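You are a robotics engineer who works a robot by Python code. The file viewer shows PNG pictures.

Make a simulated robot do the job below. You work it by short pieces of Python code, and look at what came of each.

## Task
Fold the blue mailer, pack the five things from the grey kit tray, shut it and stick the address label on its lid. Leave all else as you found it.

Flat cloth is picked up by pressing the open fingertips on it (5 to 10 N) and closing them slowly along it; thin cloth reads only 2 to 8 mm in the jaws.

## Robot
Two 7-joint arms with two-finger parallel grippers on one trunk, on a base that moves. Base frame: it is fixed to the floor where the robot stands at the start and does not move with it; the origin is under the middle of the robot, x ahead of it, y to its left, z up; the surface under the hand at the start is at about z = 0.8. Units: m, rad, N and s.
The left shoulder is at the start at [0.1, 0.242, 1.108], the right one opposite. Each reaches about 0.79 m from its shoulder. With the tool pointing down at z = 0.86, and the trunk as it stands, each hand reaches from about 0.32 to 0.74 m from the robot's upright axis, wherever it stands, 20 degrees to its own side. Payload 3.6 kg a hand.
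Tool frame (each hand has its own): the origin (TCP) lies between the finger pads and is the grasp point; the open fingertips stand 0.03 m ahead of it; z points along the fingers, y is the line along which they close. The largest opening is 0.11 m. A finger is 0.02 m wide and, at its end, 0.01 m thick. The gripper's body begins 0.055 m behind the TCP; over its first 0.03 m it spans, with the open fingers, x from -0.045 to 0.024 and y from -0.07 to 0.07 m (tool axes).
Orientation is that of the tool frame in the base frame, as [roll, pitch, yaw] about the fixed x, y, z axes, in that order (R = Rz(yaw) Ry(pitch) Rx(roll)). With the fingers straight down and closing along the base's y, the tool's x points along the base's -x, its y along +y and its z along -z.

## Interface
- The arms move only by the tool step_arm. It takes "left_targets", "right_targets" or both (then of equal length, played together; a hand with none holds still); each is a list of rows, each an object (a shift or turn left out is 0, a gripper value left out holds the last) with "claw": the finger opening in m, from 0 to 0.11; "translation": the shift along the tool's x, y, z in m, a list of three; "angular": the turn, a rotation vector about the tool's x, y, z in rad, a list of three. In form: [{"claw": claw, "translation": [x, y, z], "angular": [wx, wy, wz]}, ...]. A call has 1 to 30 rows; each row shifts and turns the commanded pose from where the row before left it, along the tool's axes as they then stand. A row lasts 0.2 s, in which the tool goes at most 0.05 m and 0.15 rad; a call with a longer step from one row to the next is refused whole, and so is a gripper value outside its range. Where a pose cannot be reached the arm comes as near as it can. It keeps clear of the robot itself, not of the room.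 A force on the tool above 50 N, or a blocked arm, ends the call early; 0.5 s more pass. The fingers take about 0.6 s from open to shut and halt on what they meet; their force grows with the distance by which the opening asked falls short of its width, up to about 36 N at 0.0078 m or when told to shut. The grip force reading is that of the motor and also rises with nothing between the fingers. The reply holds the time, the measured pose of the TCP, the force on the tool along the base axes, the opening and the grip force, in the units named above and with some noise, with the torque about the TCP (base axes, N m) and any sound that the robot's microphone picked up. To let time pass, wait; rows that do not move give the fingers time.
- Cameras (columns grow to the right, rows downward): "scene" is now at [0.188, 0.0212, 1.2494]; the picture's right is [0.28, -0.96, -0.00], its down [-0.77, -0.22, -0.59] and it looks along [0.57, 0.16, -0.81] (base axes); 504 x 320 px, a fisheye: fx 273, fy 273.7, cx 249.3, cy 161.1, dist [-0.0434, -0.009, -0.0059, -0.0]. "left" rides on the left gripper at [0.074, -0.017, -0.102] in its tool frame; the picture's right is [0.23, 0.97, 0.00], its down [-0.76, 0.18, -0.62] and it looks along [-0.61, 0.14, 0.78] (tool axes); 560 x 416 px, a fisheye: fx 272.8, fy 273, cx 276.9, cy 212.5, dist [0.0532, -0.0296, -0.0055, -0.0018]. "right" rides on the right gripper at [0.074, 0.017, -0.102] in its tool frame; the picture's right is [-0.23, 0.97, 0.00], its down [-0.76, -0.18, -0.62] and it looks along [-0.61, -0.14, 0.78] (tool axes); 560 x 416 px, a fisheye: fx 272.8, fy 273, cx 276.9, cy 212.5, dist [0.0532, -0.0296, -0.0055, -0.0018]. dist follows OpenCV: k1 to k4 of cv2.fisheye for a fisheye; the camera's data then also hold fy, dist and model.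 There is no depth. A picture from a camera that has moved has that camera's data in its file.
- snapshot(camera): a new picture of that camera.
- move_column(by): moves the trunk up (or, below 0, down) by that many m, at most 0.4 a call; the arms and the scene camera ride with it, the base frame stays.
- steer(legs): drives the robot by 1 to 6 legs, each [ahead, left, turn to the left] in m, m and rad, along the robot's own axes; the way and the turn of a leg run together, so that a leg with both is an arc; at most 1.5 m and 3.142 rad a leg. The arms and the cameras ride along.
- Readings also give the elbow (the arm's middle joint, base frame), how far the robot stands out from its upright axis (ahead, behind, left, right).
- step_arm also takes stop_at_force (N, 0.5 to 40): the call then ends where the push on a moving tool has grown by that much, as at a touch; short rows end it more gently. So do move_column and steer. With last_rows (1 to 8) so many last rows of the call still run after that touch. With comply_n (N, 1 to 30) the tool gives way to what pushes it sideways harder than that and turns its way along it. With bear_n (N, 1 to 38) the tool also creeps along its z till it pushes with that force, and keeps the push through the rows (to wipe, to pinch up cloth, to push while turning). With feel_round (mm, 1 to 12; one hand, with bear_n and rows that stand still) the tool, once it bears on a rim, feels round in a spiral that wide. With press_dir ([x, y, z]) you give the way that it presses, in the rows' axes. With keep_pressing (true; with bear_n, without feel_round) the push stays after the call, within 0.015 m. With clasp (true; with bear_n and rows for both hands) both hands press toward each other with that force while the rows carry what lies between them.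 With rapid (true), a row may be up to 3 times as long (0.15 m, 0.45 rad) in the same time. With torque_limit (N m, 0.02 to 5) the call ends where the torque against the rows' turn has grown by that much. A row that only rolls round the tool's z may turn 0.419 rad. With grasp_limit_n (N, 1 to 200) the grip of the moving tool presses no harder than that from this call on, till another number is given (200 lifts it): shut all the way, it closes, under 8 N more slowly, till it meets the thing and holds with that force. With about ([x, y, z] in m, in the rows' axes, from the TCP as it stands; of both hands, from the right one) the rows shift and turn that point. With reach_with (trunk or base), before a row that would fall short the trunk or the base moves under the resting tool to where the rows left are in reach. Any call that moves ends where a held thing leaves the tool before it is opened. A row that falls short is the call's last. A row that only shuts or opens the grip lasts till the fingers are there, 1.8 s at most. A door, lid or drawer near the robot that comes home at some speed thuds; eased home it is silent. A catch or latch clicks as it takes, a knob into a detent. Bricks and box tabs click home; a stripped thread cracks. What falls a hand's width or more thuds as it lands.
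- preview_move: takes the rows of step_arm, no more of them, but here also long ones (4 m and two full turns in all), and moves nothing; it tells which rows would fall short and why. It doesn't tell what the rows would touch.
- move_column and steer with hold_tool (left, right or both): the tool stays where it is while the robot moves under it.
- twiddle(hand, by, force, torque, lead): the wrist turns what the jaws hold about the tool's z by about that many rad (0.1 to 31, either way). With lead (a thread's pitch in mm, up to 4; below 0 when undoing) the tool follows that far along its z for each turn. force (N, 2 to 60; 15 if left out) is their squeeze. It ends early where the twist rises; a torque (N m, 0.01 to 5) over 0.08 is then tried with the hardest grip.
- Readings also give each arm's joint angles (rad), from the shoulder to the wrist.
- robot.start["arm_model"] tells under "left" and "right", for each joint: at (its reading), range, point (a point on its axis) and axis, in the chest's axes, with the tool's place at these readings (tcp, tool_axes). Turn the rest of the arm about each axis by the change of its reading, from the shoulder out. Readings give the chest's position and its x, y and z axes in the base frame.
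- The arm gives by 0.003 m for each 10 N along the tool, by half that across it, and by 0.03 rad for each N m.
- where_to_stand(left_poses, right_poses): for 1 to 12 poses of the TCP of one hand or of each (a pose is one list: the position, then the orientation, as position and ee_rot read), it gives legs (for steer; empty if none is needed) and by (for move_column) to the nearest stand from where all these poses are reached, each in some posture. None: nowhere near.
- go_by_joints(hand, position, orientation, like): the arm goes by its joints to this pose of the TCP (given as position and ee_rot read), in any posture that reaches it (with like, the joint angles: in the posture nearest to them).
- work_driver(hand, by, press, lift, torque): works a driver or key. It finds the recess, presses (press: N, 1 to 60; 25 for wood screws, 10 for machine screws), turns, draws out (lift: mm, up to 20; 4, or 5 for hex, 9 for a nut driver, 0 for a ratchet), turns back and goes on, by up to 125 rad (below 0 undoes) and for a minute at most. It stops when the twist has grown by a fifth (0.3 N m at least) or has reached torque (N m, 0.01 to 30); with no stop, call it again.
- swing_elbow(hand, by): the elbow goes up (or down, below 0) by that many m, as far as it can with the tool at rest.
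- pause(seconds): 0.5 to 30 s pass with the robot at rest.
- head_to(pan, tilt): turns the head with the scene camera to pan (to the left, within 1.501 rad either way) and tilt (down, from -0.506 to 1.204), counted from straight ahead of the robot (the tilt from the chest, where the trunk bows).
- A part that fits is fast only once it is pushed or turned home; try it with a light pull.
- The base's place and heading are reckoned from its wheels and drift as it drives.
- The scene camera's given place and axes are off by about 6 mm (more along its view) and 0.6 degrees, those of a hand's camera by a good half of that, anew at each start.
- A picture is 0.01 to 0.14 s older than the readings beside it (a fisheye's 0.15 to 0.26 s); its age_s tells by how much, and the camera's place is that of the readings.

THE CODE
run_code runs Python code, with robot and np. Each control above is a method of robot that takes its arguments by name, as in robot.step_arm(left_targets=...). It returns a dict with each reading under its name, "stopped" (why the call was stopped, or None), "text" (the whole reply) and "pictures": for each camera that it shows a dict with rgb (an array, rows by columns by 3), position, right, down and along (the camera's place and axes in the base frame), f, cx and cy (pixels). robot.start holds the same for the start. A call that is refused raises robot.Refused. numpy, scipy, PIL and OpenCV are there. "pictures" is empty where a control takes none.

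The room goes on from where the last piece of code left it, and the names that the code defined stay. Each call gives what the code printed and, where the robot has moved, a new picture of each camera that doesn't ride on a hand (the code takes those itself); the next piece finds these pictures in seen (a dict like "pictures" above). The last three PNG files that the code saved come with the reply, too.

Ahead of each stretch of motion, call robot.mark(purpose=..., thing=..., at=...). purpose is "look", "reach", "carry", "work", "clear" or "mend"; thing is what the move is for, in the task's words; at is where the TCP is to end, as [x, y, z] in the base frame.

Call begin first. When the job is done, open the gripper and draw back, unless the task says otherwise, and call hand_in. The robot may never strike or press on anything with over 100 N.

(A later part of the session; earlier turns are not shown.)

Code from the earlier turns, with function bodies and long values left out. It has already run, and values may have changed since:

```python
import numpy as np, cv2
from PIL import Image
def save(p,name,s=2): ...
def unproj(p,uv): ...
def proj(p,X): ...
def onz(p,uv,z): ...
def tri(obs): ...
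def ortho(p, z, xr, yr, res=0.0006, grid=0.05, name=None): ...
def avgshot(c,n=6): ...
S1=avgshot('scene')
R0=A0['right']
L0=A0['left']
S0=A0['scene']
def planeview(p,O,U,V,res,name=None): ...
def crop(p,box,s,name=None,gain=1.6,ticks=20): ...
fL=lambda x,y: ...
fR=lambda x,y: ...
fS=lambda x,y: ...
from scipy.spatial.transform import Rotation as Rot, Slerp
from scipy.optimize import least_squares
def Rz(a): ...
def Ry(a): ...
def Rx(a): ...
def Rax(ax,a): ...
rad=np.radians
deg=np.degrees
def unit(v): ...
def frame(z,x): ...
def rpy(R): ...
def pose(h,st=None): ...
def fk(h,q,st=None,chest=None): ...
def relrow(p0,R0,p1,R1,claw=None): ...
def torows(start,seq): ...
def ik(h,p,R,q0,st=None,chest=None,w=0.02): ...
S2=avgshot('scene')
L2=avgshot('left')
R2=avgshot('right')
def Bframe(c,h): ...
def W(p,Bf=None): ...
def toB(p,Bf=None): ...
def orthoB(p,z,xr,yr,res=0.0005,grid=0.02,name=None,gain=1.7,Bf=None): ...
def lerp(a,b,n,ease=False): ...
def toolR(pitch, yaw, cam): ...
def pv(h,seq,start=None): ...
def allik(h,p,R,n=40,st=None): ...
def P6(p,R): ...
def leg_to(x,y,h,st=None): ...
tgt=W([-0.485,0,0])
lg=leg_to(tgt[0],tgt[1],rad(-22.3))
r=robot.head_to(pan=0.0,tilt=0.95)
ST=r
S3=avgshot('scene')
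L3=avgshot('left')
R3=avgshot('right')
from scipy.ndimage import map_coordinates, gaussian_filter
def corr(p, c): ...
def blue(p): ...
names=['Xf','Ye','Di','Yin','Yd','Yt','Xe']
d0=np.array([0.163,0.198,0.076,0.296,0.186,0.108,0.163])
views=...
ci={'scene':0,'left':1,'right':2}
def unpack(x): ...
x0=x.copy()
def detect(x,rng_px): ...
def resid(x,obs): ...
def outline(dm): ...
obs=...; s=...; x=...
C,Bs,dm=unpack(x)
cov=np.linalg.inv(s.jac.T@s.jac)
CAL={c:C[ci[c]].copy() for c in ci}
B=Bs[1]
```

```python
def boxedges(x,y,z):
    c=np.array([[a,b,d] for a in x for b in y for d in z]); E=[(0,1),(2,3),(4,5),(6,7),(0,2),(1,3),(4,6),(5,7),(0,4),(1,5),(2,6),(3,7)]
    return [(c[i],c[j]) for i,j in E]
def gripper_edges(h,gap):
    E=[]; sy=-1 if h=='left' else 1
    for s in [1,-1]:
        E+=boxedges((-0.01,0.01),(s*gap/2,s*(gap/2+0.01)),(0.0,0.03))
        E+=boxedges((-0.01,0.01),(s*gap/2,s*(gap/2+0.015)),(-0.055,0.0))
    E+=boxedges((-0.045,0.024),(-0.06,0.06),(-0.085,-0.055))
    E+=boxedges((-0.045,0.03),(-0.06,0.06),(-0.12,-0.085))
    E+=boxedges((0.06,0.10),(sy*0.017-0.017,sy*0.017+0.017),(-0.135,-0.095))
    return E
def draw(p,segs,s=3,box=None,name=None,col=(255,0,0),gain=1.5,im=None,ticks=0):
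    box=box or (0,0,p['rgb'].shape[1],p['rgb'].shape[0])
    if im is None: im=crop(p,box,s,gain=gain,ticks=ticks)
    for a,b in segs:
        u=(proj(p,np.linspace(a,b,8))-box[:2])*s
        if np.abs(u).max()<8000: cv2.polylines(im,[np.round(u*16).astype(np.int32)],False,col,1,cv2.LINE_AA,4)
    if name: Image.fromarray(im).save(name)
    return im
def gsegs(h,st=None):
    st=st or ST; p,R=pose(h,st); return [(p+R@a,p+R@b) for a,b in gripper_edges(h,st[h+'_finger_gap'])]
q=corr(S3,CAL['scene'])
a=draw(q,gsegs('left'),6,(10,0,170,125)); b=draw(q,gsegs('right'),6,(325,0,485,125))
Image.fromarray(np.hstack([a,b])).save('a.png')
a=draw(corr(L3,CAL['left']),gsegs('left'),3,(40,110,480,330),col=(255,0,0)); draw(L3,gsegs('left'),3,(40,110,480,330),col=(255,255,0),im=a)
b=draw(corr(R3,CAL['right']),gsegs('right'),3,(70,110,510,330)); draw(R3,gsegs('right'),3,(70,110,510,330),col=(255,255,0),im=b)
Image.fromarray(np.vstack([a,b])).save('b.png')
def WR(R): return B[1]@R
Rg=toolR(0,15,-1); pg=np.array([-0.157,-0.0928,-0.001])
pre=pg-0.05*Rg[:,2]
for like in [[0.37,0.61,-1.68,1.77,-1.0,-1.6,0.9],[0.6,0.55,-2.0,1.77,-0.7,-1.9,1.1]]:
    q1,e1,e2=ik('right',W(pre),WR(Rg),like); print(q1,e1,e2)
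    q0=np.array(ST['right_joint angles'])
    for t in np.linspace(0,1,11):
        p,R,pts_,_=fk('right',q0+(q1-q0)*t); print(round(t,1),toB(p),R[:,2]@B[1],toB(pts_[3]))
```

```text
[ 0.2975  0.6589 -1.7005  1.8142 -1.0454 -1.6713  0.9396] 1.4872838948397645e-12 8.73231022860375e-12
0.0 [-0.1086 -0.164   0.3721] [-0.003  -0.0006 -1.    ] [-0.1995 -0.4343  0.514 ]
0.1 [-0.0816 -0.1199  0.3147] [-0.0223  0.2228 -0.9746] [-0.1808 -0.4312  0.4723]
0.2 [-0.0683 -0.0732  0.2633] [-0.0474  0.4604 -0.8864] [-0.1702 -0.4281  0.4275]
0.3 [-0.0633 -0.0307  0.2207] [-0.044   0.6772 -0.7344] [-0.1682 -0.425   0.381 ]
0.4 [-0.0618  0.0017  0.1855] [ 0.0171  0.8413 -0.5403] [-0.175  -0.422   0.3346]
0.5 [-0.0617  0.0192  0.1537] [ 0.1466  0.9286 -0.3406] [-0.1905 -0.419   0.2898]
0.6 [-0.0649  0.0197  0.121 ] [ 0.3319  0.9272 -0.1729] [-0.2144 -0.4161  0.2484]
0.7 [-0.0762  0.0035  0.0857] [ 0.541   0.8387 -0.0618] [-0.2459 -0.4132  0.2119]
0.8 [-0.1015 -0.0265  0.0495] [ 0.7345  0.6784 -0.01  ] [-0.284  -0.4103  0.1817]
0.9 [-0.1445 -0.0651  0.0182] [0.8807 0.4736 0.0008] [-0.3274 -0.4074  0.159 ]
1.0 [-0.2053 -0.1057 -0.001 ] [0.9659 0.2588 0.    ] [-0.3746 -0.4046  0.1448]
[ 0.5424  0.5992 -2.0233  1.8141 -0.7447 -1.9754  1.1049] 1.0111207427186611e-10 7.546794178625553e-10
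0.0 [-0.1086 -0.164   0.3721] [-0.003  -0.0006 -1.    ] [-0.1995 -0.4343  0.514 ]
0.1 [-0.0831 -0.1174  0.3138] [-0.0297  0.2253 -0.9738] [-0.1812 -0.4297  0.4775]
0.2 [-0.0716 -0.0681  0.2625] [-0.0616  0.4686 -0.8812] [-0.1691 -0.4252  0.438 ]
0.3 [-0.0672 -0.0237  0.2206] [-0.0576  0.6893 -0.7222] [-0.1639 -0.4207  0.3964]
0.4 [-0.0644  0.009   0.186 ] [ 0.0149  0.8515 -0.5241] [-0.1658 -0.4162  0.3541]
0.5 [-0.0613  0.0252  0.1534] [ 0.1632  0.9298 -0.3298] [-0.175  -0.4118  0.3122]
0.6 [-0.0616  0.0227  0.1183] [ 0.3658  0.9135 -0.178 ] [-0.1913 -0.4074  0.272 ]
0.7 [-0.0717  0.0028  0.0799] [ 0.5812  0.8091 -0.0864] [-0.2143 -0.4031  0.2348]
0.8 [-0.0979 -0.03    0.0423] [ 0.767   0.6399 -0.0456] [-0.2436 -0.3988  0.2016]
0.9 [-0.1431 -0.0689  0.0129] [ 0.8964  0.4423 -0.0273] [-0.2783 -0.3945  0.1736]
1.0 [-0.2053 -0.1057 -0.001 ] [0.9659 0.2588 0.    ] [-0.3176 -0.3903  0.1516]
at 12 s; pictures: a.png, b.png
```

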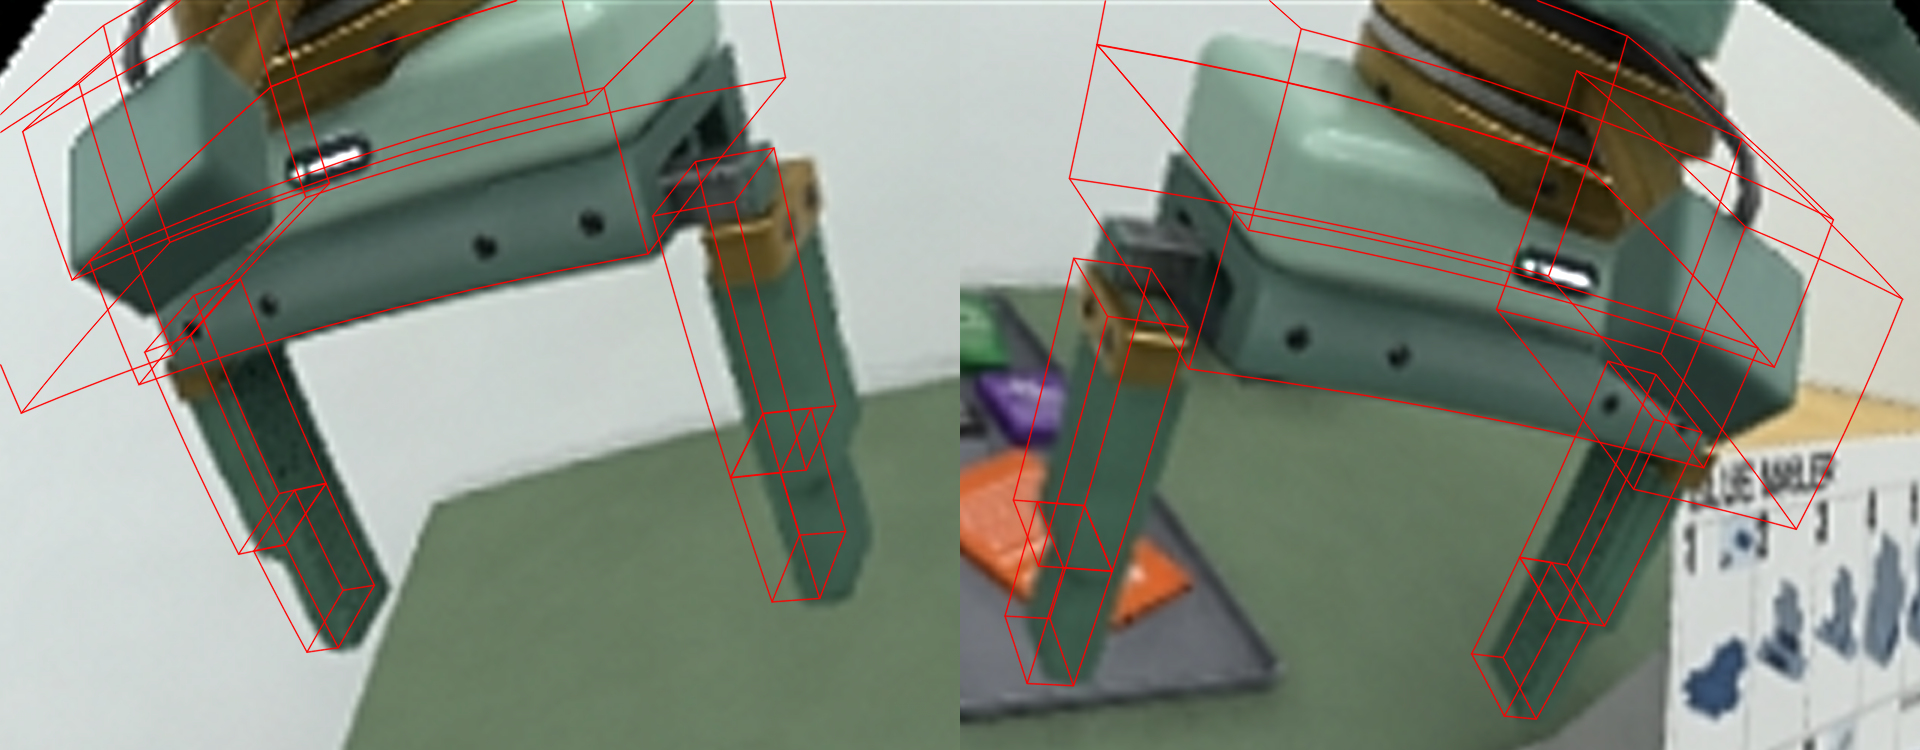

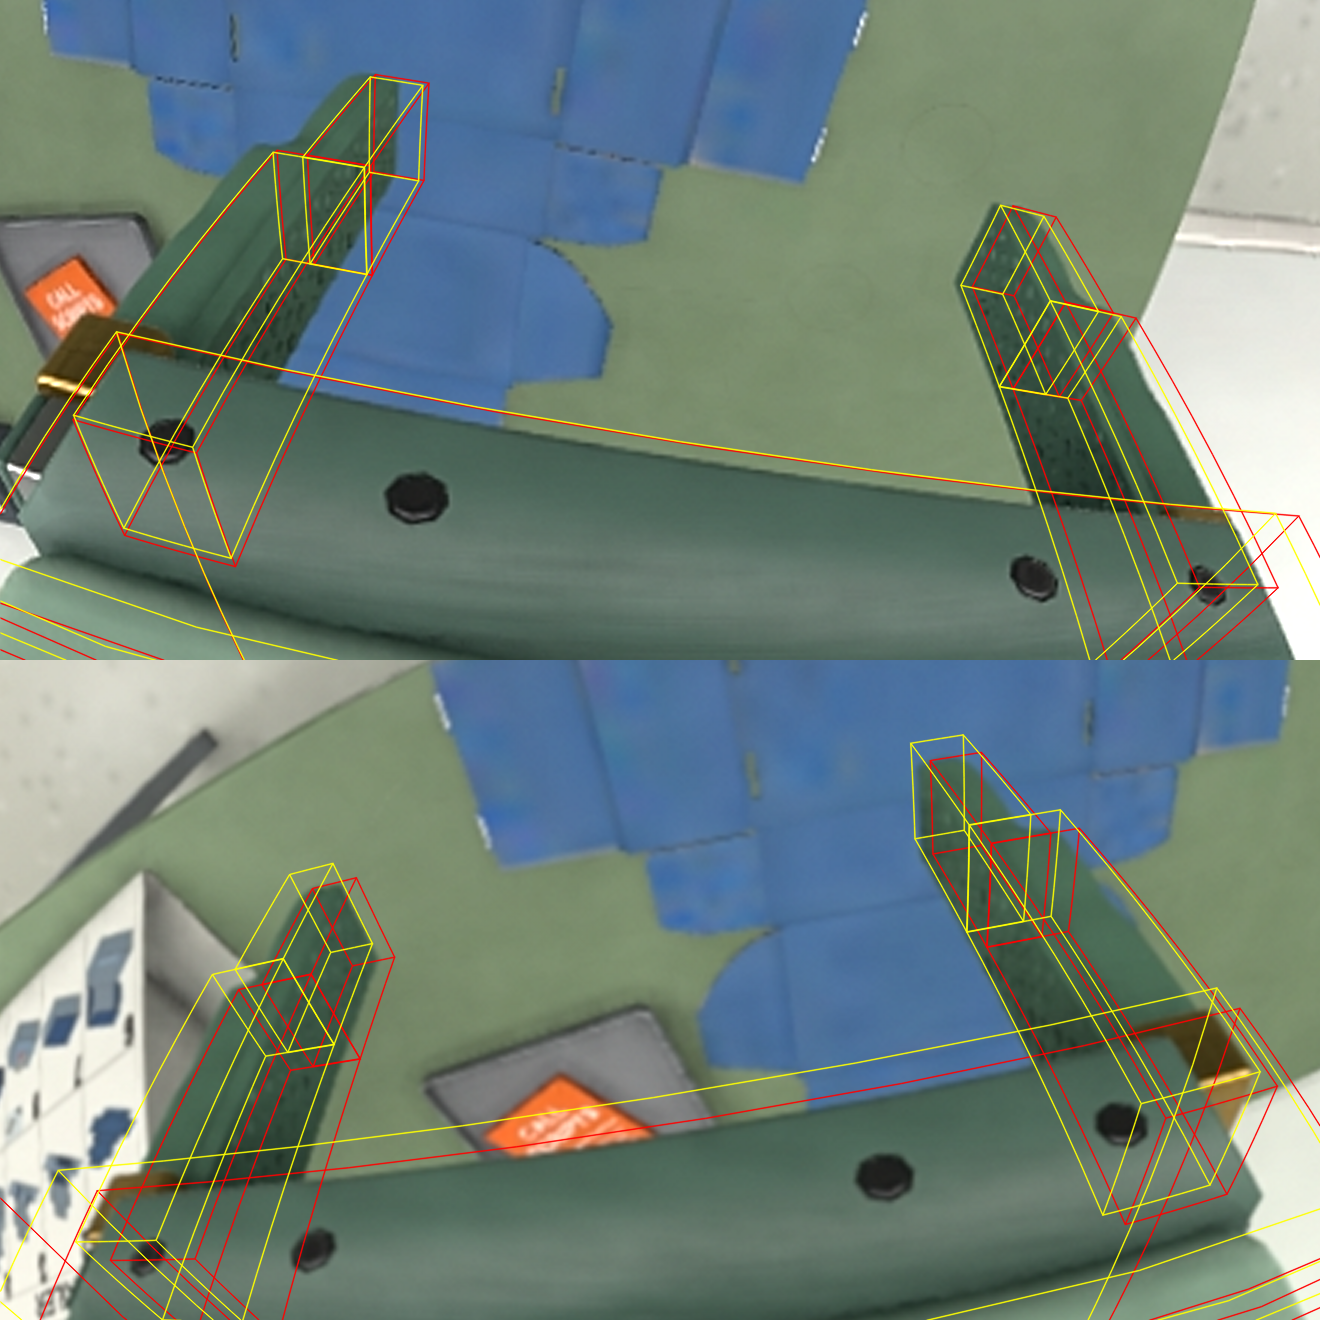

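```python
def darkc(p,uv,r=4):
    g=p['rgb'].astype(float).mean(2); u0,v0=np.round(uv).astype(int)
    for _ in range(3):
        w=g[v0-r:v0+r+1,u0-r:u0+r+1]; bg=np.percentile(w,80); m=np.clip(bg*0.8-w,0,bg*0.4)
        V,U=np.mgrid[v0-r:v0+r+1,u0-r:u0+r+1]; c=np.array([(U*m).sum(),(V*m).sum()])/m.sum(); u0,v0=np.round(c).astype(int)
    return c
h2=lambda a,b:np.array([(a+.5)/2-.5,(b+.5)/2-.5])
ST3=ST
# feature: (kind, sign y, index)
F=[]
for uv,f in zip([(191,515),(358,552),(770,606),(885,610)],[('s',-1,1),('s',-1,0),('s',1,0),('s',1,1)]): F.append(('left',L3,'left',f,darkc(L3,h2(*uv),13 if abs(uv[0]-358)<5 else 10)))
for uv,f in zip([(238,618),(349,613),(730,564),(888,530)],[('s',-1,1),('s',-1,0),('s',1,0),('s',1,1)]): F.append(('right',R3,'right',f,darkc(R3,h2(*uv),13 if abs(uv[0]-730)<5 else 10)))
for uv,f in zip([(346,274),(344,336),(742,357),(717,409)],[('t',-1,1),('t',-1,-1),('t',1,1),('t',1,-1)]): F.append(('left',L3,'left',f,h2(*uv)))
for uv,f in zip([(368,371),(392,416),(754,290),(753,349)],[('t',-1,1),('t',-1,-1),('t',1,1),('t',1,-1)]): F.append(('right',R3,'right',f,h2(*uv)))
for uv,f in zip([(190,330),(268,305),(485,247),(592,222)],[('s',1,1),('s',1,0),('s',-1,0),('s',-1,1)]): F.append(('scene',S3,'left',f,np.array([10+uv[0]/6,uv[1]/6])))
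for uv,f in zip([(1296,338),(1398,356),(1611,403)],[('s',1,1),('s',1,0),('s',-1,0)]): F.append(('scene',S3,'right',f,np.array([325+(uv[0]-960)/6,uv[1]/6])))
def gfeat(f,g):
    if f[0]=='s': return np.array([g[0],f[1]*g[2+f[2]],g[1]])
    return np.array([f[2]*g[5],f[1]*(0.055+g[4]),0.03])
def res2(y,obs):
    x=y[:-6]; g=y[-6:]; C=x[:18].reshape(3,6); r=[]
    for c,p,h,f,uv in F:
        pp,RR=pose(h,ST3); r+=list((proj(corr(p,C[ci[c]]),pp+RR@gfeat(f,g))-uv)/(0.7 if f[0]=='s' else 1.0)*2)
    return np.r_[resid(x,obs),r,(g[5]-0.01)/0.001]
y=np.r_[x,0.02,-0.06,0.025,0.045,0.002,0.01]
for it in range(2):
    obs=detect(y[:-6],2.5); s=least_squares(res2,y,args=(obs,),loss='soft_l1',x_scale=0.001); y=s.x
C,Bs,dm=unpack(y[:-6]); print(C); print(y[18:25],deg(y[[21,24]])); print(dict(zip(names,np.round(dm,4))),y[-6:]); print(np.std(s.fun[:len(obs)])*0.6); print(np.round(s.fun[-47:-1]*0.4,1))
CAL={c:C[ci[c]].copy() for c in ci}; B=Bs[1]
def gpts(h,gap): return np.array([p for e in gripper_edges(h,gap) for p in e])
def pathcheck(h,q0,q1,gap):
    G=gpts(h,gap)
    for t in np.linspace(0,1,11):
        p,R,pts_,_=fk(h,q0+(q1-q0)*t); g=toB(p+G@R.T); print(round(t,1),toB(p),'lowest',g[np.argmin(g[:,2])])
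R1=toolR(12,28,-1); p1=np.array([-0.195,-0.112,0.075])
q1,e1,e2=ik('right',W(p1),WR(R1),[0.5,0.6,-1.9,1.8,-0.7,-1.9,1.1]); print(q1,e1,e2)
pathcheck('right',np.array(ST['right_joint angles']),q1,0.11)
print(robot.where_to_stand(right_poses=[P6(W(p1),WR(R1)),P6(W(pre),WR(Rg)),P6(W(pg),WR(Rg))])['text'])
```

```text
[[-0.0043 -0.0005 -0.0077  0.0095  0.013  -0.0042]
 [ 0.002   0.0004  0.004   0.0022  0.0049 -0.0041]
 [-0.0019 -0.0026 -0.0009  0.0032  0.0038 -0.0012]]
[ 0.7992  0.4787  0.3956 -0.3892  0.4753  0.3899 -0.4031] [-22.2979 -23.0946]
{'Xf': np.float64(0.1638), 'Ye': np.float64(0.1978), 'Di': np.float64(0.0759), 'Yin': np.float64(0.2949), 'Yd': np.float64(0.1862), 'Yt': np.float64(0.1077), 'Xe': np.float64(0.1617)} [ 0.0218 -0.062   0.0254  0.0462  0.0002  0.0093]
0.4147969959357609
[-0.  -0.4  0.2 -0.2 -0.   0.2 -0.5  0.3 -0.2 -0.6  0.  -0.5  0.2  0.2  0.1  1.   0.4  0.2  0.3 -0.2  0.3  0.3  0.2  0.  -0.2 -1.2 -0.1  0.6 -0.8  0.1  0.4
 -0.1 -0.1 -1.1 -0.8 -1.  -0.6 -1.3 -0.7 -0.9 -0.6  1.3 -0.4  1.5 -0.2  1.6]
[ 0.8297  0.8452 -2.1465  2.2632 -0.7349 -1.5869  0.8595] 3.893557037031547e-10 2.006070975977399e-09
0.0 [-0.1122 -0.1673  0.3761] lowest [-0.1025 -0.1023  0.346 ]
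0.1 [-0.1    -0.1318  0.3196] lowest [-0.1027 -0.1907  0.2778]
0.2 [-0.1022 -0.0924  0.2712] lowest [-0.1227 -0.1388  0.2197]
0.3 [-0.1123 -0.0545  0.2344] lowest [-0.1533 -0.0816  0.1813]
0.4 [-0.1236 -0.0237  0.2085] lowest [-0.1817 -0.0265  0.1657]
0.5 [-0.1312 -0.0042  0.1894] lowest [-0.0668  0.0201  0.1674]
0.6 [-0.1347  0.001   0.1711] lowest [-0.1059 -0.0735  0.1234]
0.7 [-0.1376 -0.0093  0.1494] lowest [-0.1483 -0.0752  0.0847]
0.8 [-0.1455 -0.034   0.1235] lowest [-0.1924 -0.0785  0.0566]
0.9 [-0.1638 -0.0699  0.0966] lowest [-0.1709 -0.0765  0.0266]
1.0 [-0.195 -0.112  0.075] lowest [-0.178  -0.1067  0.0049]
legs: []
by: 0.0
at 12 s; pictures: scene
```

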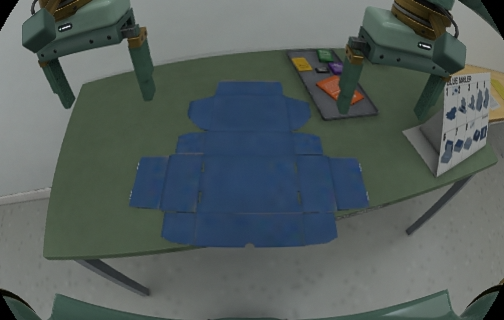

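```python
CMD={h:pose(h)+(ST[h+'_finger_gap'],) for h in ['left','right']}
LOG=[]
def shot(c,n=4): return corr(avgshot(c,n),CAL[c])
def dense(start,wps,v,w,vc=0.15):
    pts=[start]; ts=[0.]
    for wp in wps:
        a=pts[-1]; b=(np.array(wp[0],float),wp[1] if len(wp)>1 and wp[1] is not None else a[1],wp[2] if len(wp)>2 and wp[2] is not None else a[2])
        vv=wp[3] if len(wp)>3 else v
        dt=max(np.linalg.norm(b[0]-a[0])/vv,Rot.from_matrix(a[1].T@b[1]).magnitude()/w,abs(b[2]-a[2])/vc,1e-3)
        pts.append(b); ts.append(ts[-1]+dt)
    return pts,np.array(ts)
def sample(pts,ts,n,ease=True):
    sl=Slerp(ts,Rot.from_matrix([p[1] for p in pts])); Pp=np.array([p[0] for p in pts]); cl=[p[2] for p in pts]
    wts=np.ones(n)
    if ease and n>=4: wts[0]=0.6; wts[-1]=0.5
    tt=np.cumsum(wts)/wts.sum()*ts[-1]; tt[-1]=ts[-1]
    return [(np.array([np.interp(t,ts,Pp[:,k]) for k in range(3)]),sl(t).as_matrix(),float(np.interp(t,ts,cl))) for t in tt]
def mkseq(spec,v=0.18,w=0.65,ease=True,n=None):
    D={h:dense(CMD[h],[(W(a[0]),None if len(a)<2 or a[1] is None else WR(a[1]))+tuple(a[2:]) for a in wps],v,w) for h,wps in spec.items()}
    T=max(d[1][-1] for d in D.values()); n=n or max(1,int(np.ceil(T/0.2+(0.9 if ease and T>0.5 else 0))))
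    return {h:sample(d[0],d[1],n,ease) for h,d in D.items()}
def report(r=None,hs=('left','right')):
    r=r or ST
    for h in hs:
        p,R=pose(h,r); print(f"{h}: B{toB(p)} z{R[:,2]@B[1]} err{(p-CMD[h][0])@B[1]} F{np.array(r[h+'_wrist_force'])@B[1]} T{np.array(r[h+'_torque'])@B[1]} gap {r[h+'_finger_gap']} gf {r[h+'_grasp_force']} q{r[h+'_joint angles']}")
def extra(r):
    keys=('time_s','left_','right_','trunk','robot x','stands','chest','head')
    t=[l for l in r['text'].split('\n') if not l.startswith(keys)]
    if t: print('  >>',' | '.join(t))
def sync(h,claw=None): CMD[h]=pose(h)+(CMD[h][2] if claw is None else claw,)
def run(seq,**kw):
    global ST
    n=len(next(iter(seq.values()))); k=int(np.ceil(n/30)); sz=int(np.ceil(n/k))
    for i in range(0,n,sz):
        a={h+'_targets':torows(CMD[h][:2],s[i:i+sz]) for h,s in seq.items()}
        r=robot.step_arm(**a,**kw); ST=r; LOG.append(r['text']); extra(r)
        for h,s in seq.items(): CMD[h]=s[i:i+sz][-1]
        if r['stopped']:
            print('STOPPED',r['stopped'])
            for h in seq: sync(h)
            return r
        bad=[h for h in seq if np.linalg.norm(pose(h)[0]-CMD[h][0])>0.012]
        if bad: print('SHORT',bad); return r
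    return r
def prev(seq):
    n=len(next(iter(seq.values()))); idx=np.unique(np.round(np.linspace(0,n-1,min(n,30))).astype(int))
    o=robot.preview_move(**{h+'_targets':torows(CMD[h][:2],[s[i] for i in idx]) for h,s in seq.items()}); t=o['text'].replace('\n',' | '); print('preview',n,'rows:',t[:500]); return 'short' not in t
def go(spec,v=0.18,w=0.65,ease=True,n=None,**kw):
    seq=mkseq(spec,v,w,ease,n)
    if not prev(seq): raise RuntimeError('not in reach')
    r=run(seq,**kw); report(hs=list(spec)); return r
def mark(purpose,thing,at): robot.mark(purpose=purpose,thing=thing,at=[float(v) for v in W(at)])
Rg=toolR(0,15,-1); pg=np.array([-0.158,-0.0928,-0.001]); pre=pg-0.047*Rg[:,2]
R1=toolR(12,28,-1); p1=np.array([-0.205,-0.115,0.08])
q1,e1,e2=ik('right',W(p1),WR(R1),[0.5,0.65,-1.8,2.2,-0.9,-1.4,0.8]); print(q1)
mark('reach','front wall of the blue mailer',pg)
r=robot.go_by_joints(hand='right',position=[float(v) for v in W(p1)],orientation=[float(v) for v in rpy(WR(R1))],like=[float(v) for v in q1]); ST=r; extra(r)
CMD['right']=(W(p1),WR(R1),0.11); report()
seq=mkseq({'right':[(pre+[0,0,0.01],Rg,0.045),(pre+0.005*Rg[:,2],Rg,0.04)]},v=0.12)
ok=prev(seq)
if ok: run(seq); report()
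R4=shot('right'); save(R4,'r.png',2)
```

```text
[ 0.5527  0.9374 -1.8562  2.2907 -0.8925 -1.373   0.6994]
left: B[-0.1158  0.1809  0.4005] z[ 0.     -0.0026 -1.    ] err[-0.0012  0.0003 -0.0003] F[0.4207 0.2881 0.2   ] T[-0.0026  0.0315  0.    ] gap 0.1099 gf 0.1 q[2.485, 0.757, -1.885, 2.053, 2.779, -1.878, 1.798]
right: B[-0.2041 -0.1151  0.0795] z[ 0.8625  0.4732 -0.1793] err[ 0.0009 -0.0001 -0.0005] F[ 0.5762 -0.8414  0.5   ] T[ 0.    0.   -0.01] gap 0.11 gf 0.0 q[0.468, 0.951, -1.759, 2.281, -0.941, -1.302, 0.67]
preview 5 rows: every row is in reach
  >> right joints allow a turn about the tool's z of: [2.094, -4.887]
left: B[-0.1154  0.1809  0.4004] z[ 0.     -0.0026 -1.    ] err[-0.0008  0.0003 -0.0004] F[-0.5898  0.6182 -0.3   ] T[ 0.0039 -0.0092  0.02  ] gap 0.1099 gf 0.1 q[2.487, 0.757, -1.885, 2.053, 2.78, -1.88, 1.798]
right: B[-0.2005 -0.1026  0.    ] z[0.9651 0.2618 0.0018] err[-0.0019  0.001   0.001 ] F[-0.4207 -0.2881 -0.3   ] T[-0.0578  0.008   0.02  ] gap 0.0395 gf 0.0 q[0.291, 0.644, -1.662, 1.791, -1.07, -1.616, 0.923]
at 17 s; pictures: scene, r.png
```

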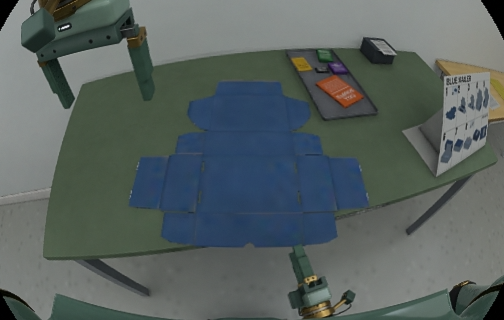

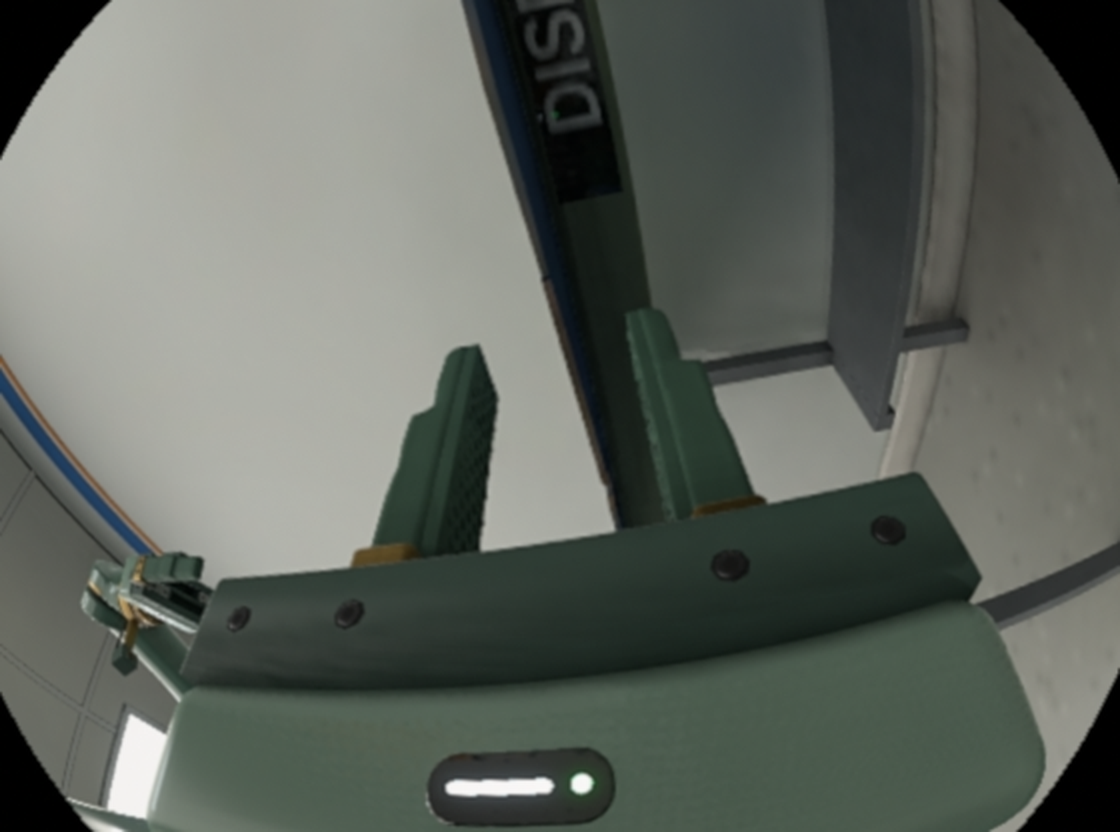

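```python
def Bsegs(L): return [(W(a),W(b)) for a,b in L]
im=draw(R4,Bsegs([([-0.1638,0.12,0],[-0.1638,-0.12,0]),([-0.1638,-0.12,0],[-0.158,-0.173,0])]),5,(200,0,400,280),gain=2.0,ticks=20)
draw(R4,Bsegs([([-0.1638,0.12,-0.005],[-0.1638,-0.12,-0.005])]),5,(200,0,400,280),col=(255,255,0),im=im)
draw(R4,Bsegs([([-0.1377-0.2107*y,y,z],[-0.1377-0.2107*(y-0.3),y-0.3,z]) for y in [0.1] for z in [-0.002,-0.027]]),5,(200,0,400,280),col=(0,255,0),im=im)
draw(R4,gsegs('right')[:48],5,(200,0,400,280),col=(0,255,255),im=im,name='a.png')
S4=shot('scene',8); crop(S4,(270,20,420,130),9,'b.png')
```

```text
at 17 s; pictures: a.png, b.png
```

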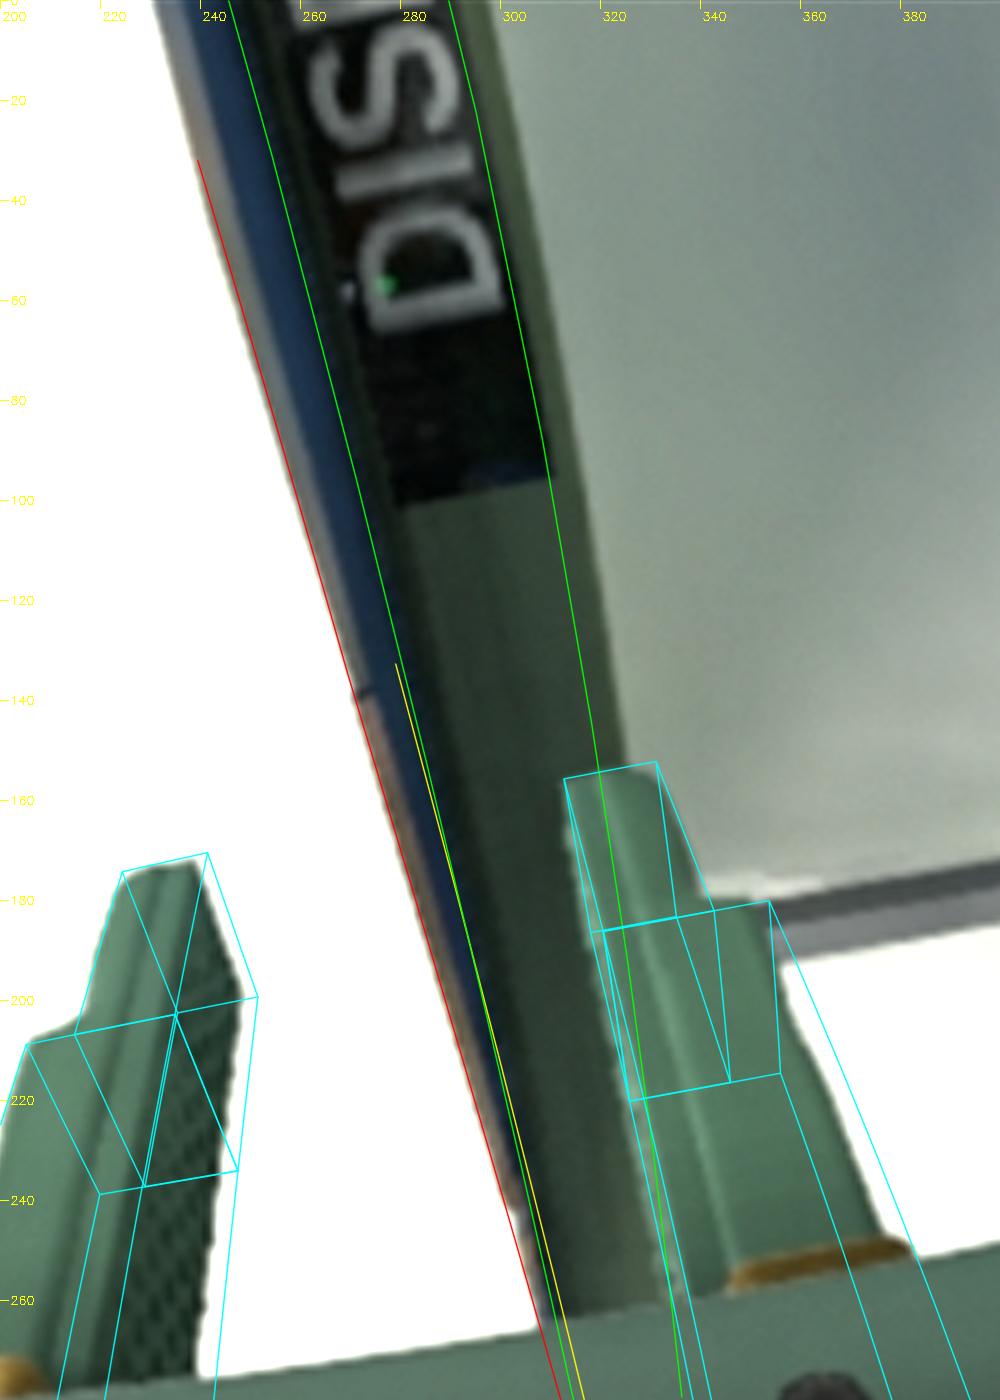

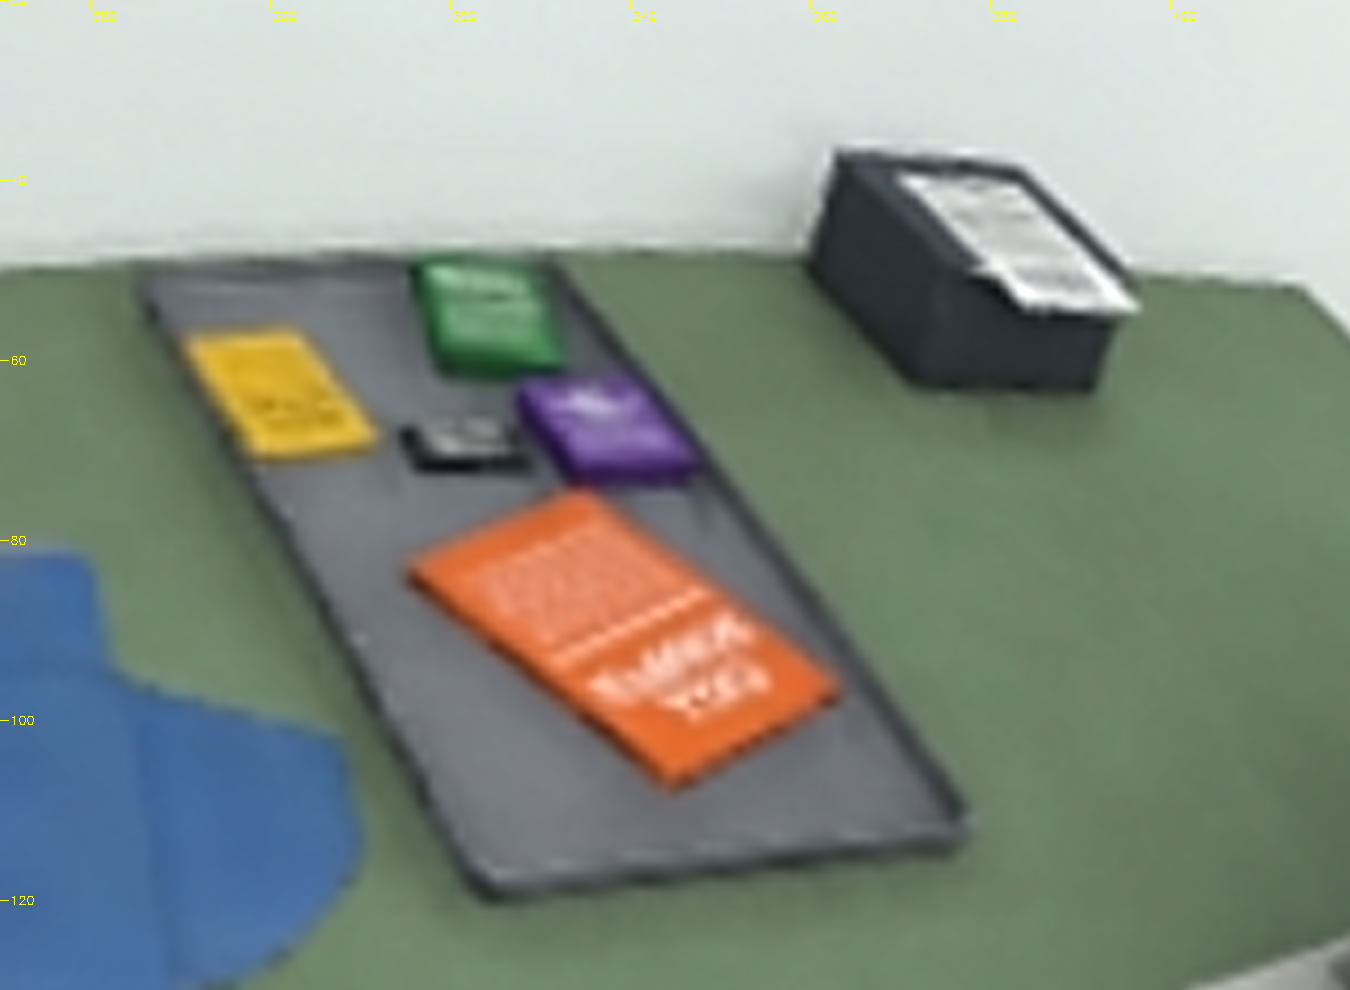

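```python
def feel(t=1.0,hs=('left','right')):
    global ST
    r=robot.pause(seconds=t); ST=r; extra(r); report(hs=hs); return r
pg=np.array([-0.158,-0.0928,-0.0015])
go({'right':[(pg,Rg,0.02)]},v=0.07)
run({'right':[(CMD['right'][0],CMD['right'][1],0.0)]}); report(hs=['right'])
XB=0.082; XF=-0.082; ZM=-0.001
def wallpose(th,al,xb):
    # floor tilted th (deg) about the back crease at xb, front wall folded al (deg) against the floor
    hf=np.array([xb,0,ZM])+Ry(rad(th))@np.array([XF-XB,0,0])
    Rr=Ry(rad(th+al)); return hf+Rr@(pg-[XF,0,ZM]),Rr@Rg
DR=0.12
up=lambda th: wallpose(th,0,XB-DR*th/110)
full=[up(t) for t in np.arange(5,111,5)]
down=[wallpose(t,110-t,XB-DR+(DR-0.02)*(1-t/110)) for t in np.arange(105,-1,-5)]
prev(mkseq({'right':full+down}))
mark('work','back wall crease of the blue mailer',up(110)[0])
go({'right':[up(t) for t in np.arange(5,26,5)]},v=0.10)
L5=shot('left'); R5=shot('right'); S5=shot('scene'); save(L5,'l.png',2); save(R5,'r.png',2); save(S5,'s.png',3)
```

```text
preview 4 rows: every row is in reach
  >> right joints allow a turn about the tool's z of: [2.094, -4.712]
right: B[-0.1595 -0.0929  0.0023] z[ 0.9656  0.2599 -0.0002] err[-0.0015 -0.0001  0.0038] F[-0.0392  0.092   0.5   ] T[-0.0131  0.0053 -0.05  ] gap 0.0197 gf 0.0 q[0.358, 0.609, -1.623, 1.758, -1.03, -1.534, 0.89]
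  >> right joints allow a turn about the tool's z of: [2.094, -4.712]
right: B[-0.1587 -0.0933  0.0029] z[0.9654 0.2608 0.0058] err[-0.0007 -0.0005  0.0044] F[-1.6151 -0.0365  4.3   ] T[ 0.0352 -0.1589  0.01  ] gap 0.0028 gf 36.2 q[0.358, 0.609, -1.623, 1.756, -1.035, -1.536, 0.892]
preview 23 rows: right hand would fall short: row 5, 6, 7, 8, 9, 10, 11, 12, 13, 14, 15, 16 (row 5: the arm would meet the robot's body; short by 0.026 m and 0.122 rad; another posture of the arm reaches the last pose; with reach_with the robot looks for a place from which the rows are in reach)
preview 7 rows: every row is in reach
  >> right joints allow a turn about the tool's z of: [1.222, -1.047]
right: B[-0.1624 -0.0925  0.1006] z[ 0.8778  0.2578 -0.4037] err[0.0006 0.0003 0.0006] F[-0.5655 -0.4585 -1.    ] T[ 0.0064 -0.1169  0.02  ] gap 0.0028 gf 36.5 q[0.419, 0.754, -1.48, 2.412, -0.286, -1.583, 0.361]
at 21 s; pictures: scene, l.png, r.png, s.png
```

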